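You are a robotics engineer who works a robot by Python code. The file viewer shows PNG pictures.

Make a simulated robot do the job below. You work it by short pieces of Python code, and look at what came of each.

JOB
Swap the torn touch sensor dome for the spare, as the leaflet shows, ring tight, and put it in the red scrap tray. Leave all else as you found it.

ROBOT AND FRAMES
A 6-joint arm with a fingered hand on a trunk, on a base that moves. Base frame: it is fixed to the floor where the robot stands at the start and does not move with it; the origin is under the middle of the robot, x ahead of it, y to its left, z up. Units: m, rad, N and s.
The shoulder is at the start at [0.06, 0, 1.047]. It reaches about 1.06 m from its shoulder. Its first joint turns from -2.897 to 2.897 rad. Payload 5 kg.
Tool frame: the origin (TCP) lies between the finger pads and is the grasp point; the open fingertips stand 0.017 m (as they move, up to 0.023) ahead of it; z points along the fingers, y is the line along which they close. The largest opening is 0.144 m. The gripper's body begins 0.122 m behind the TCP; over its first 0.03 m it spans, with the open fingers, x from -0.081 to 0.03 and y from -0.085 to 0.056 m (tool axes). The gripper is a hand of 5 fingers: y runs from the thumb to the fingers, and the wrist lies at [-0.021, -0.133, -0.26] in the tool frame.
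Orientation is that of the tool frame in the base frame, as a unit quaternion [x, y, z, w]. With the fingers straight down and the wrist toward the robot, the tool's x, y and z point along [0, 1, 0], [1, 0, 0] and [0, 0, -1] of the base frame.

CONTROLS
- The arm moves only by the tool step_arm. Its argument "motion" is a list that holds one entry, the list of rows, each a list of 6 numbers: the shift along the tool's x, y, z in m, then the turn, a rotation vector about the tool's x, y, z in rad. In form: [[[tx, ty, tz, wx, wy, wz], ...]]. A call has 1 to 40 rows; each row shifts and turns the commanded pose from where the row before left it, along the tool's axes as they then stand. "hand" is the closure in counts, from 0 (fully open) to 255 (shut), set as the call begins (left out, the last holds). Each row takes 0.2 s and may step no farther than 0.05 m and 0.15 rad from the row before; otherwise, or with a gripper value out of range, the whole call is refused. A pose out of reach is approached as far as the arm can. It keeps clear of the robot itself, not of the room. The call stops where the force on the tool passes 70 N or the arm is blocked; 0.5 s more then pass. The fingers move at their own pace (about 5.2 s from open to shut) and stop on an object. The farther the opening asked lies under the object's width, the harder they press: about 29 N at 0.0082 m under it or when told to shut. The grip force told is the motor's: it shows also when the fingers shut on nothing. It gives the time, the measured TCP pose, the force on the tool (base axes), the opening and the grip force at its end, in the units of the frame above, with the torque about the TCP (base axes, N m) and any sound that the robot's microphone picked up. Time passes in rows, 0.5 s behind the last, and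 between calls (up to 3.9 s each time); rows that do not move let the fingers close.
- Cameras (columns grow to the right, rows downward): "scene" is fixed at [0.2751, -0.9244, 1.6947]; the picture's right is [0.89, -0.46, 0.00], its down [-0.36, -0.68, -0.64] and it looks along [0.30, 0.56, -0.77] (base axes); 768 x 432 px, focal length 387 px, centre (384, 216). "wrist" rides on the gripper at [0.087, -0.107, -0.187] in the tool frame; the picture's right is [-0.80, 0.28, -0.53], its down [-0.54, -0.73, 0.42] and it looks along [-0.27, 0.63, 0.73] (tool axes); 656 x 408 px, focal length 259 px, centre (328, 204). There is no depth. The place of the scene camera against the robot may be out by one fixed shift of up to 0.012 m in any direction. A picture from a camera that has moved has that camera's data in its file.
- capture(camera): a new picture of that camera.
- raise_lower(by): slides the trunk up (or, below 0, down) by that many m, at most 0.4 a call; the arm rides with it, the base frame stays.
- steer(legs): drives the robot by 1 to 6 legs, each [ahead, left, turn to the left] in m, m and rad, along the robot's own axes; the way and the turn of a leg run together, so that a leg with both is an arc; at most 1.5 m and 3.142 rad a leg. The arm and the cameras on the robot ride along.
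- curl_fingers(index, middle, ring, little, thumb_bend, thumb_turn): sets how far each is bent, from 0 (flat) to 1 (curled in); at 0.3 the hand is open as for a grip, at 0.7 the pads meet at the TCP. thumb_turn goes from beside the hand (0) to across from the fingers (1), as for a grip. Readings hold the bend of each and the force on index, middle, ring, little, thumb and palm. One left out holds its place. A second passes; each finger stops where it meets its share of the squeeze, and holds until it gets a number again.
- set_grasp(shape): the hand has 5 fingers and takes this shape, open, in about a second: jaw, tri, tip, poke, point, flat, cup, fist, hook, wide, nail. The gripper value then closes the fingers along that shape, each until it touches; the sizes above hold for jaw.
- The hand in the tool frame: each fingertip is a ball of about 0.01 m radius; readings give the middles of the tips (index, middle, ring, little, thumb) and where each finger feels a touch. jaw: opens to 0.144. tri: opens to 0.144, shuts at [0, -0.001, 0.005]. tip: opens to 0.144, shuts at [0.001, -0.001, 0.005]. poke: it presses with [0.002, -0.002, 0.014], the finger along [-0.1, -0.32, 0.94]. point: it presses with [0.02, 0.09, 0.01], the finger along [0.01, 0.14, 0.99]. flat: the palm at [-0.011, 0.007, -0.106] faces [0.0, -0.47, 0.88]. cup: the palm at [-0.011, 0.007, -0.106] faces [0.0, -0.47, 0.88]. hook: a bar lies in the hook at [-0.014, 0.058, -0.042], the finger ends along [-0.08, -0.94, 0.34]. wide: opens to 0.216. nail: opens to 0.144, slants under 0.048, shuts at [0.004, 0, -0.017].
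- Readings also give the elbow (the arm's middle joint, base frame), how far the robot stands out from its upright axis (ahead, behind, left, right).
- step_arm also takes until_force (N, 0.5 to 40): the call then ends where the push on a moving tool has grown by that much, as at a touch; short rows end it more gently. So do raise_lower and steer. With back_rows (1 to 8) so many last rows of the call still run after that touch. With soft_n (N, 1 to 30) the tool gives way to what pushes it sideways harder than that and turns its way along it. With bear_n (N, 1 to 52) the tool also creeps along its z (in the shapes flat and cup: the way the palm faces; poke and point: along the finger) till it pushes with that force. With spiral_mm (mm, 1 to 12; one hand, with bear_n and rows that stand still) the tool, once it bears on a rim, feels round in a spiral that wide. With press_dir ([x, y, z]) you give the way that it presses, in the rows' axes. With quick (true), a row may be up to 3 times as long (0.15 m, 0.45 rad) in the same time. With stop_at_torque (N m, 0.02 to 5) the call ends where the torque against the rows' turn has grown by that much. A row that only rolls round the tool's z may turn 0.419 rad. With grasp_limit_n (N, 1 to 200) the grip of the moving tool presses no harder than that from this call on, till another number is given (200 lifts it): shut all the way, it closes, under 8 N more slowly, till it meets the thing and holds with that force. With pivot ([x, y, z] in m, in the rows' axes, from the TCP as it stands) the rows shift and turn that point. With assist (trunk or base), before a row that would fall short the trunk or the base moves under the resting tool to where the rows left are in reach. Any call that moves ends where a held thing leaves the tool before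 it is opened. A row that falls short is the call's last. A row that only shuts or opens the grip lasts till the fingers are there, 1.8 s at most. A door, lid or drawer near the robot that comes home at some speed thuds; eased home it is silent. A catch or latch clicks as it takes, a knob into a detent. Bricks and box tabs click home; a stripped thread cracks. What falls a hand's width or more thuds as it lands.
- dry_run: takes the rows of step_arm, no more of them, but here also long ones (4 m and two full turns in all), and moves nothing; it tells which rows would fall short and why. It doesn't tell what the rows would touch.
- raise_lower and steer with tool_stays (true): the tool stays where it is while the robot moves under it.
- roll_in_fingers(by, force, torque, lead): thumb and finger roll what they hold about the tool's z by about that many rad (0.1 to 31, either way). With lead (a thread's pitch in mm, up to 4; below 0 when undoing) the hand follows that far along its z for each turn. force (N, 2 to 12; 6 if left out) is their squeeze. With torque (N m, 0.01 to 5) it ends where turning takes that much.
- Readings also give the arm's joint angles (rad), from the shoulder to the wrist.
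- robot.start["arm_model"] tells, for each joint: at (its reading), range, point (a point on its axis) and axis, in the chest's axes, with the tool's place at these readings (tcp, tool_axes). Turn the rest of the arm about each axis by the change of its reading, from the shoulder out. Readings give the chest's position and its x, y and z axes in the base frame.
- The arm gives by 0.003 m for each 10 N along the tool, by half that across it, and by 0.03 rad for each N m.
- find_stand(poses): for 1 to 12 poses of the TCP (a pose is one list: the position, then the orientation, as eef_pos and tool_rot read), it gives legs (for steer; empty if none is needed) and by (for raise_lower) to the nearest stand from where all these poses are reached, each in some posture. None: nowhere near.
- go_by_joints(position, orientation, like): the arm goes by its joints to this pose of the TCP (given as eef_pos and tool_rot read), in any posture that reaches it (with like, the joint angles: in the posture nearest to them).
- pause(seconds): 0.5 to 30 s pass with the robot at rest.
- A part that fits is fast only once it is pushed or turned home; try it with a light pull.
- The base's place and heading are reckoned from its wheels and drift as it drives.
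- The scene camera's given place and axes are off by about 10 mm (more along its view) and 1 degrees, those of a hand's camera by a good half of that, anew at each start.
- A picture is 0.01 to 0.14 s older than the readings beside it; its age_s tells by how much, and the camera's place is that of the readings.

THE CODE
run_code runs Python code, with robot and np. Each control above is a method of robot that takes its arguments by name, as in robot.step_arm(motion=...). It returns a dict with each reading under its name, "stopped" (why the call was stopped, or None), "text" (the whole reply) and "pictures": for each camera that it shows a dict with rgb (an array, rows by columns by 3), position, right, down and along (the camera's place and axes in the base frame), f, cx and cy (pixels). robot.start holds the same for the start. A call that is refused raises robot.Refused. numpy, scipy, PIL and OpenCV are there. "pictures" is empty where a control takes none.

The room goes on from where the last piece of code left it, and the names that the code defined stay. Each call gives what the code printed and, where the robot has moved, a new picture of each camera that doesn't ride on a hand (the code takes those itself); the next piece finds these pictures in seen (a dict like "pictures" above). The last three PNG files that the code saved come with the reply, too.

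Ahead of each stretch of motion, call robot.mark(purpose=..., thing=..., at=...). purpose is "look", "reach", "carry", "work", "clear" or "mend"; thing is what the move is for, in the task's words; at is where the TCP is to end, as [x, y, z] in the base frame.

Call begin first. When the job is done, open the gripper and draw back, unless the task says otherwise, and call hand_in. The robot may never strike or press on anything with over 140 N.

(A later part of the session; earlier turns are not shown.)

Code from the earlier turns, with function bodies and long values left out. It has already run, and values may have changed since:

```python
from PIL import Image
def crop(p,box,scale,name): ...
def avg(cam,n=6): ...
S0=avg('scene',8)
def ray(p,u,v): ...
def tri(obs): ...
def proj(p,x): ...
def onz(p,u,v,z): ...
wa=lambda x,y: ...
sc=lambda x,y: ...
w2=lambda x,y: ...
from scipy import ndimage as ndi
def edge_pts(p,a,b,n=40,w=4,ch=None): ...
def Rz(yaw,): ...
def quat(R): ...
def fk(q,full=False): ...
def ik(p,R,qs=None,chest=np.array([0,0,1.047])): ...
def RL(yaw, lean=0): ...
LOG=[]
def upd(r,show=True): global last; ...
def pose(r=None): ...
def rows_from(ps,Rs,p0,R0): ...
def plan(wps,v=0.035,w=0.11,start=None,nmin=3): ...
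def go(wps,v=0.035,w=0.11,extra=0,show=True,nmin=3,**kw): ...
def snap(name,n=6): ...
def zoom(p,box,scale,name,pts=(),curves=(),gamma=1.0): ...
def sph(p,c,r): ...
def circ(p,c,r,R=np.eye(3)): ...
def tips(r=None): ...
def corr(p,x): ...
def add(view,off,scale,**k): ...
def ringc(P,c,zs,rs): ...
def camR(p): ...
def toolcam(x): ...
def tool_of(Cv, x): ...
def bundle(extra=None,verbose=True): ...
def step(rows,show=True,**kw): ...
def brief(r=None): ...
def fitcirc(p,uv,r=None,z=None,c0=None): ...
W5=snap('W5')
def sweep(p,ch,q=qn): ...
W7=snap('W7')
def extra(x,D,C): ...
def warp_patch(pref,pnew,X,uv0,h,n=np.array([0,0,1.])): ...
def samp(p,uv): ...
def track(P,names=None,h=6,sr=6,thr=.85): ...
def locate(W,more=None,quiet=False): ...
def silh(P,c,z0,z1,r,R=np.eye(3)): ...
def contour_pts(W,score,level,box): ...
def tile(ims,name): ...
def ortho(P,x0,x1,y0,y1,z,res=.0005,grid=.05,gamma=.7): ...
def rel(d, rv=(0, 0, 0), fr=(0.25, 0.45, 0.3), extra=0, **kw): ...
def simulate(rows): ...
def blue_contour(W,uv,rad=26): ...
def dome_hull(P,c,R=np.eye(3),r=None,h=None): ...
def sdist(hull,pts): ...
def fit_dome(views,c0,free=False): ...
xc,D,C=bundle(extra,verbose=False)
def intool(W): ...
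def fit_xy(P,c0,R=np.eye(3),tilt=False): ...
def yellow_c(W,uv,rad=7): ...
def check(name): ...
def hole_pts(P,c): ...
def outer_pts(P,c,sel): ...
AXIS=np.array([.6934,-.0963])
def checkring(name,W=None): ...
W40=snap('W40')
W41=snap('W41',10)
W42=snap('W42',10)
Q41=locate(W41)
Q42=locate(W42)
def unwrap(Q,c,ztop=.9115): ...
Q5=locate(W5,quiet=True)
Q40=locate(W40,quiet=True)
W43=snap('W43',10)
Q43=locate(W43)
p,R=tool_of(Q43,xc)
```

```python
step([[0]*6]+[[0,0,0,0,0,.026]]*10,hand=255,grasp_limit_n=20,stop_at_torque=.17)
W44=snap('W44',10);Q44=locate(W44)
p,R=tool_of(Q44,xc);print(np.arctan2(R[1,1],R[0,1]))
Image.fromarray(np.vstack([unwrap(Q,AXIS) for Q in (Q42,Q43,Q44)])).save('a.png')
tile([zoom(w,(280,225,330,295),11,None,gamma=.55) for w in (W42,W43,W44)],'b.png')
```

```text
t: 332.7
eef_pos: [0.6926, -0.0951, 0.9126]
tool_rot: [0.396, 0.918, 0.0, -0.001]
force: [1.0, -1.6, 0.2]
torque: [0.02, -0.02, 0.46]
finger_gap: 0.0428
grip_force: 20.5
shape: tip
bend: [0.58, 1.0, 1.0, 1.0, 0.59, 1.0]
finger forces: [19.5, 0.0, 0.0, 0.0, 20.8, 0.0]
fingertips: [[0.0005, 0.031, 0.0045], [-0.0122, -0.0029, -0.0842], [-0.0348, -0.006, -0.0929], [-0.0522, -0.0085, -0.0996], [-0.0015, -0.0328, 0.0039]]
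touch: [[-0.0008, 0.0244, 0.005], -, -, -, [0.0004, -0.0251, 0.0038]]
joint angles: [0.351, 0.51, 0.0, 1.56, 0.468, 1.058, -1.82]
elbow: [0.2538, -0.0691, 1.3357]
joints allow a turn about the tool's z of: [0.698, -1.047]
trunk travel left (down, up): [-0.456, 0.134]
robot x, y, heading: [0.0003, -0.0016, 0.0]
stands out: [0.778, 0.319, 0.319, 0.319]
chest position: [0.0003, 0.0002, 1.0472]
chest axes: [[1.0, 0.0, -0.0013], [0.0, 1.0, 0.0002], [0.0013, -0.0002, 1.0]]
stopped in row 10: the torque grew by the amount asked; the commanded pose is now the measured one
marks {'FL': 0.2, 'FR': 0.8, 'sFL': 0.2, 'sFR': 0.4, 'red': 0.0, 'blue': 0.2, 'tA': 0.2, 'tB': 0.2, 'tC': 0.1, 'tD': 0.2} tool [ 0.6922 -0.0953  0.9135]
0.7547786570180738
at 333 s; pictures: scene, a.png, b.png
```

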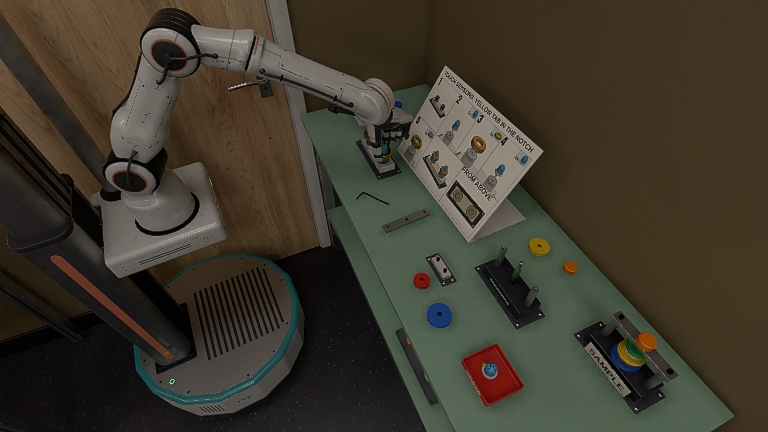

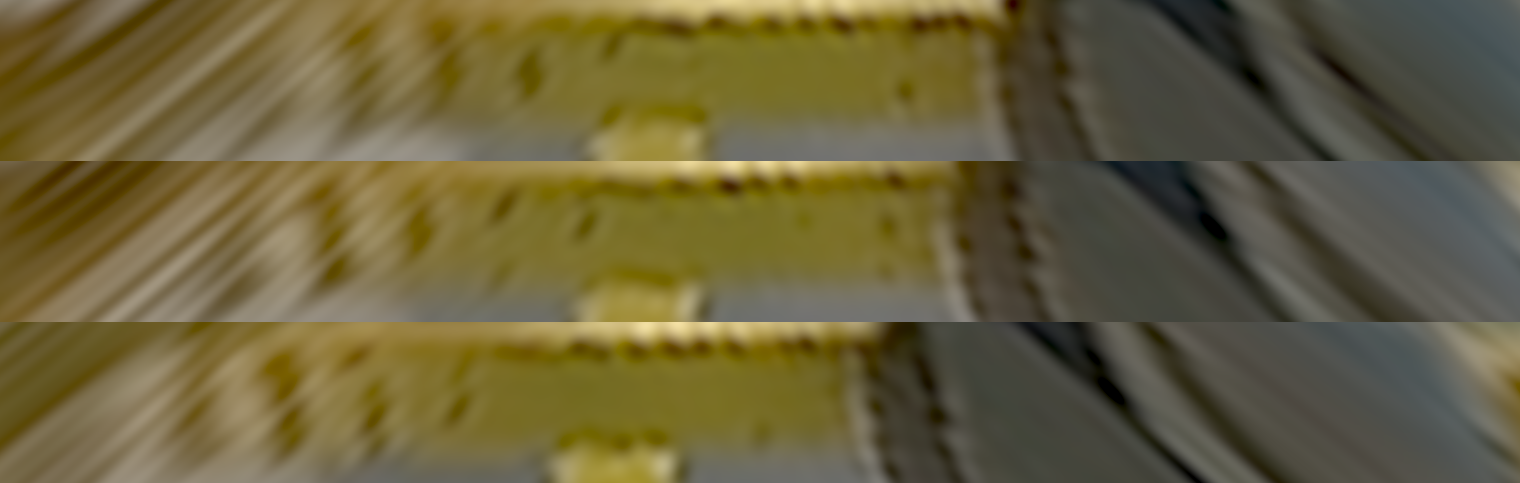

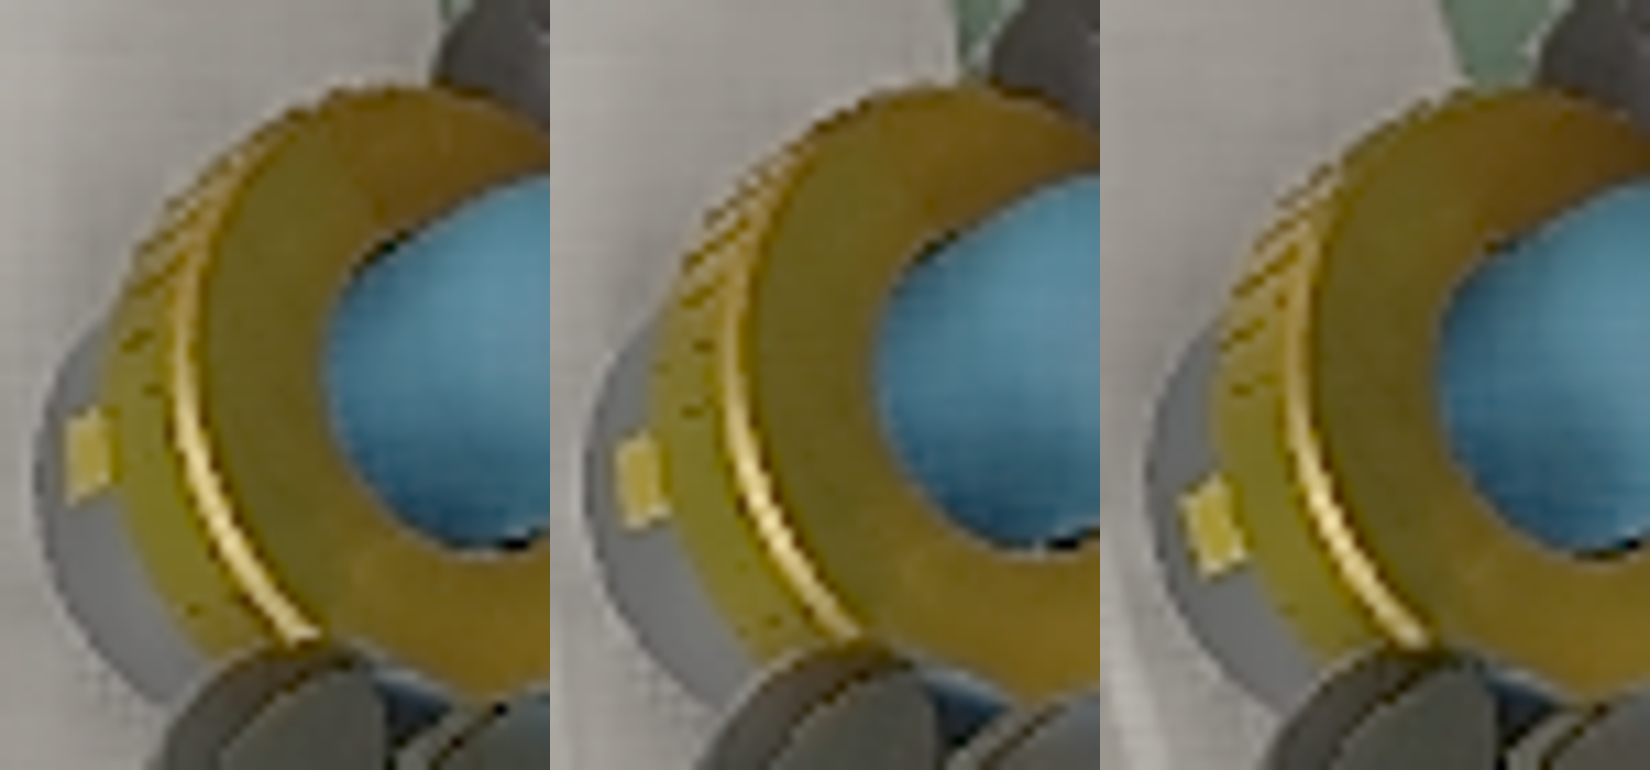

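```python
robot.mark(purpose='clear',thing='ring and sensor',at=[0.56,-0.17,1.02])
step([[0]*6],hand=135,grasp_limit_n=200,show=False);brief()
go([([0.688,-0.098,0.972],Rz(0.7)),([0.56,-0.17,1.02],Rz(0.15))],v=.03,hand=0,show=False,extra=0) if False else None
go([([0.690,-0.097,0.972],Rz(0.7)),([0.64,-0.125,1.005],Rz(0.45))],v=.028,show=False,hand=110)
go([([0.55,-0.175,1.025],Rz(0.1))],v=.025,show=False,hand=0,extra=3);brief()
W45=snap('W45',8);Q45=locate(W45);S1=avg('scene',8)
zoom(W45,(0,0,656,408),2,'a.png')
u=proj(Q45,[.696,-.05,.9]).astype(int)
zoom(Q45,(u[0]-70,u[1]-60,u[0]+70,u[1]+60),9,'b.png',gamma=.7,curves=ringc(Q45,AXIS,[.9115],[.0247])+ringc(Q45,D['dO'][:2]+[.0006,0],[.9117],[.0247]))
dif=np.abs(S1['rgb'].astype(float)-S0['rgb']).max(2)
Image.fromarray(np.vstack([S1['rgb'],np.repeat((dif*4).clip(0,255).astype(np.uint8)[...,None],3,2)])[:,280:]).resize((976,1728)).save('c.png')
print([ (r['t'],{k:v for k,v in r.items() if 'sound' in k or 'heard' in k}) for r in LOG if any('sound' in k or 'heard' in k for k in r)])
```

```text
{'stopped': None, 't': 334.4, 'eef_pos': [0.6932, -0.0946, 0.9129], 'tool_rot': [0.404, 0.915, -0.001, -0.002], 'force': [-0.8, -0.3, -0.5], 'mean force': [0.11, -0.12, 0.21], 'torque': [-0.02, 0.02, 0.03], 'finger_gap': 0.0667, 'grip_force': 0.0, 'finger forces': [0.1, 0.0, 0.0, 0.1, 0.0, 0.0], 'joint angles': [0.351, 0.504, 0.0, 1.567, 0.473, 1.045, -1.805], "joints allow a turn about the tool's z of": [0.698, -1.047]} tips [-0.0005, 0.0435, 0.0056] [0.0004, -0.0446, 0.004]
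{'stopped': None, 't': 338.2, 'eef_pos': [0.5505, -0.177, 1.0256], 'tool_rot': [0.671, 0.741, -0.004, -0.001], 'force': [0.2, -1.0, 0.3], 'mean force': [-0.28, -0.4, 0.26], 'torque': [-0.04, -0.02, 0.02], 'finger_gap': 0.1355, 'grip_force': 0.0, 'finger forces': [0.0, 0.0, 0.1, 0.0, 0.1, 0.1], 'joint angles': [0.529, -0.052, 0.0, 2.0, 0.328, 0.85, -1.182], "joints allow a turn about the tool's z of": [0.349, -1.571]} tips [-0.0008, 0.0769, 0.0051] [-0.0002, -0.0835, 0.0027]
marks {'FL': 0.3, 'FR': 0.2, 'lBL': 0.8, 'red': 0.1, 'blue': 0.2, 'tA': 0.8, 'tB': 0.1, 'tC': 0.8, 'tD': 0.9, 'hex2': 0.3} tool [ 0.5479 -0.1763  1.0279]
[]
at 346 s; pictures: scene, a.png, b.png, c.png
```

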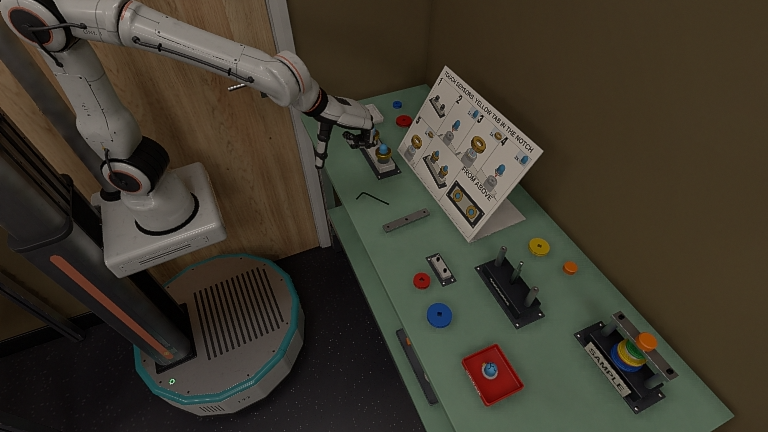

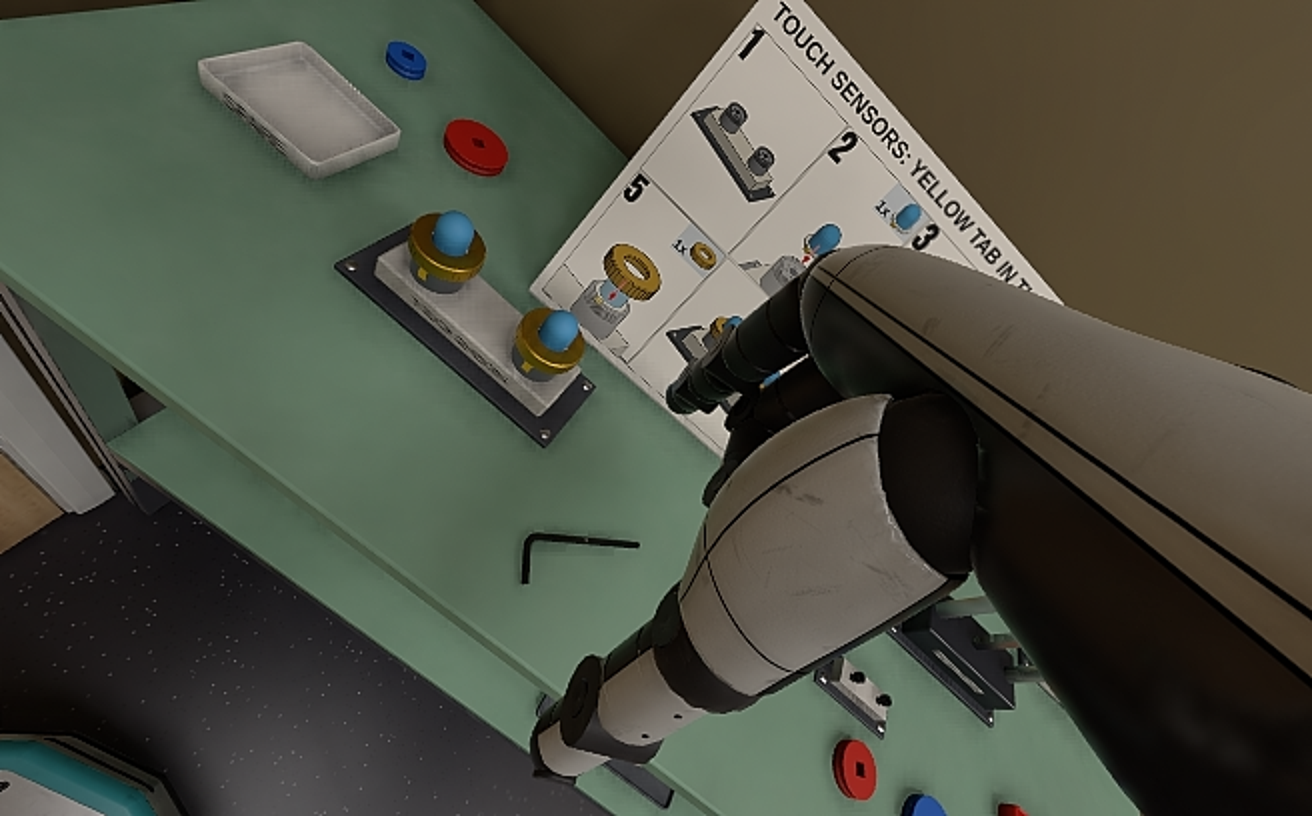

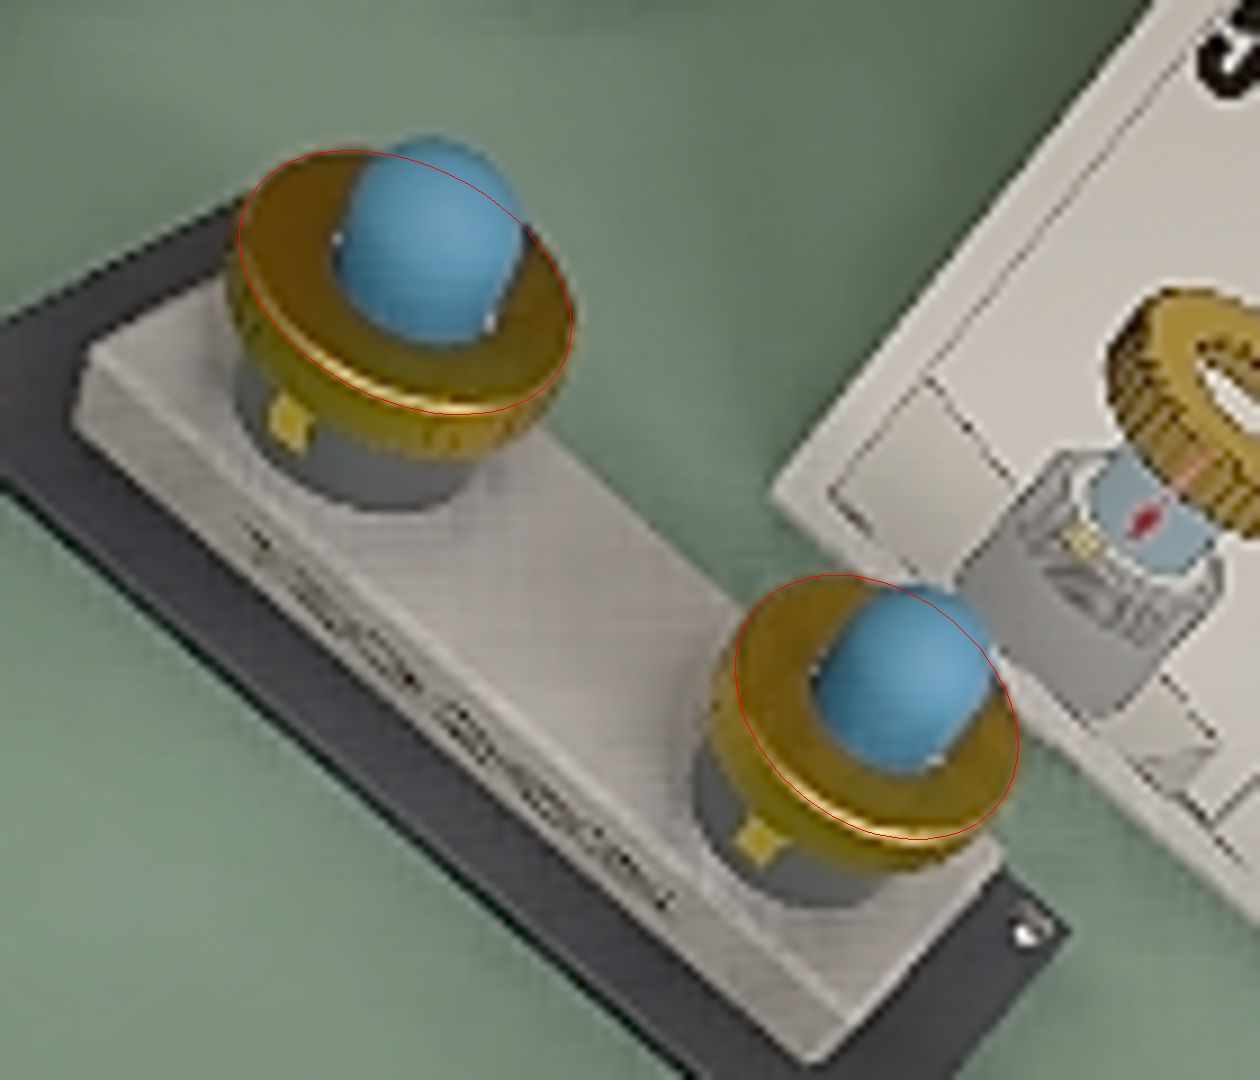

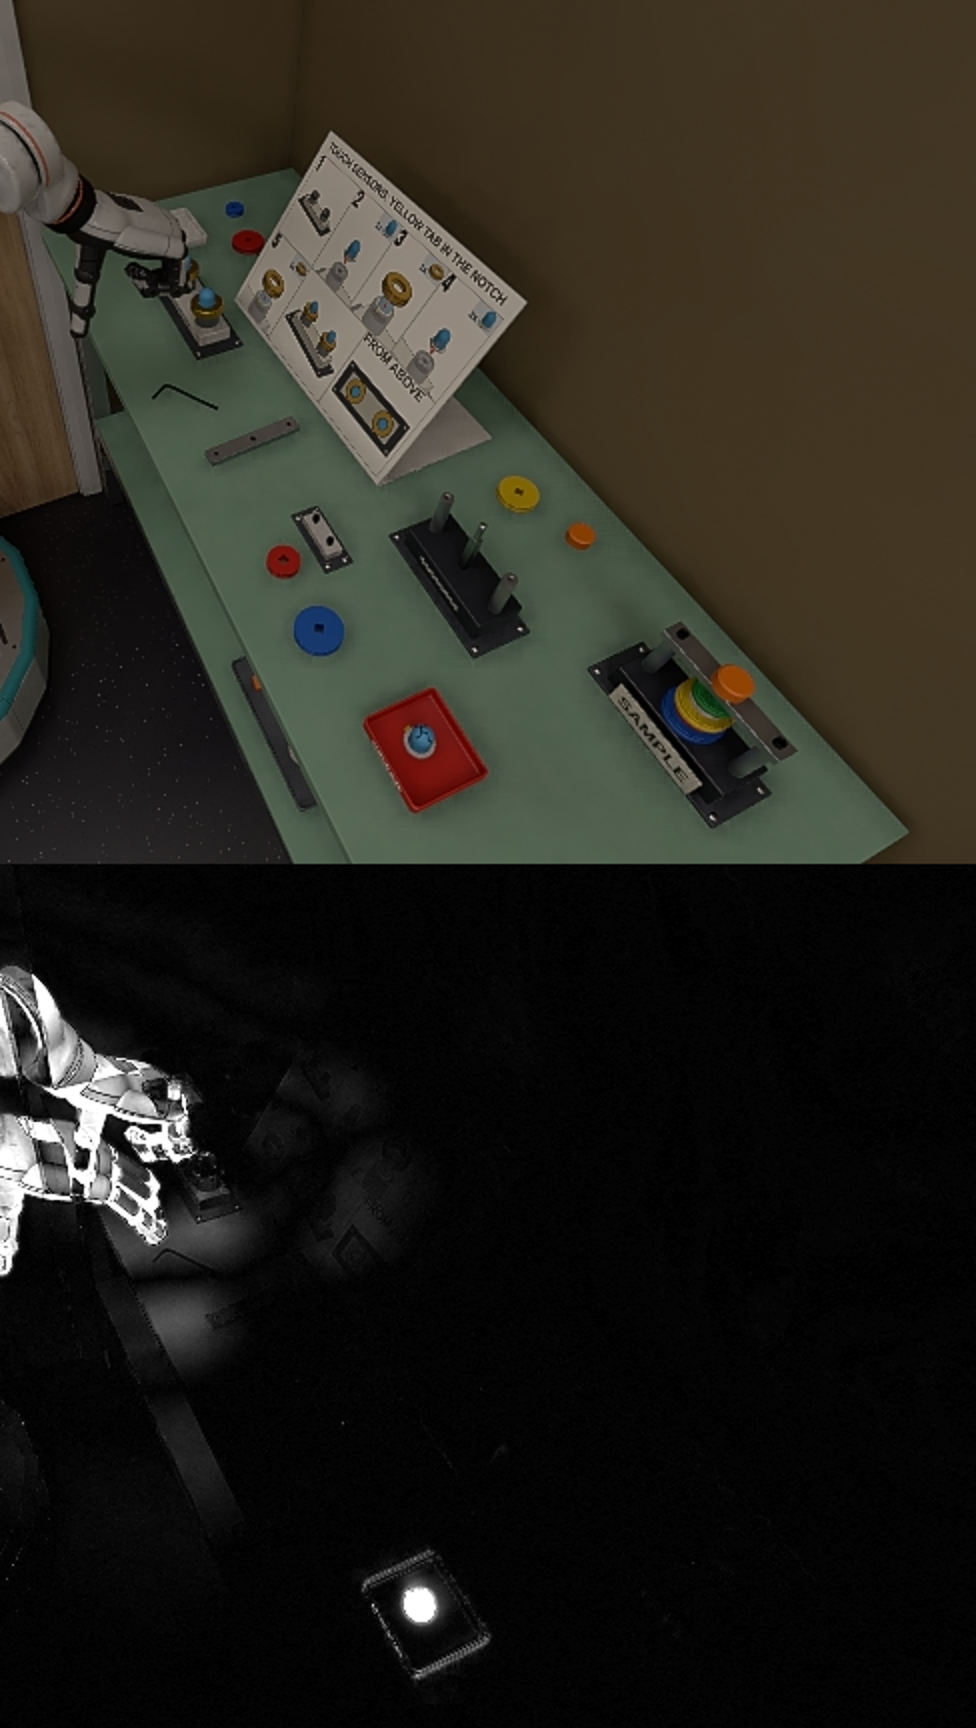

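Request:
hand_in()

```text
Handed in.
```

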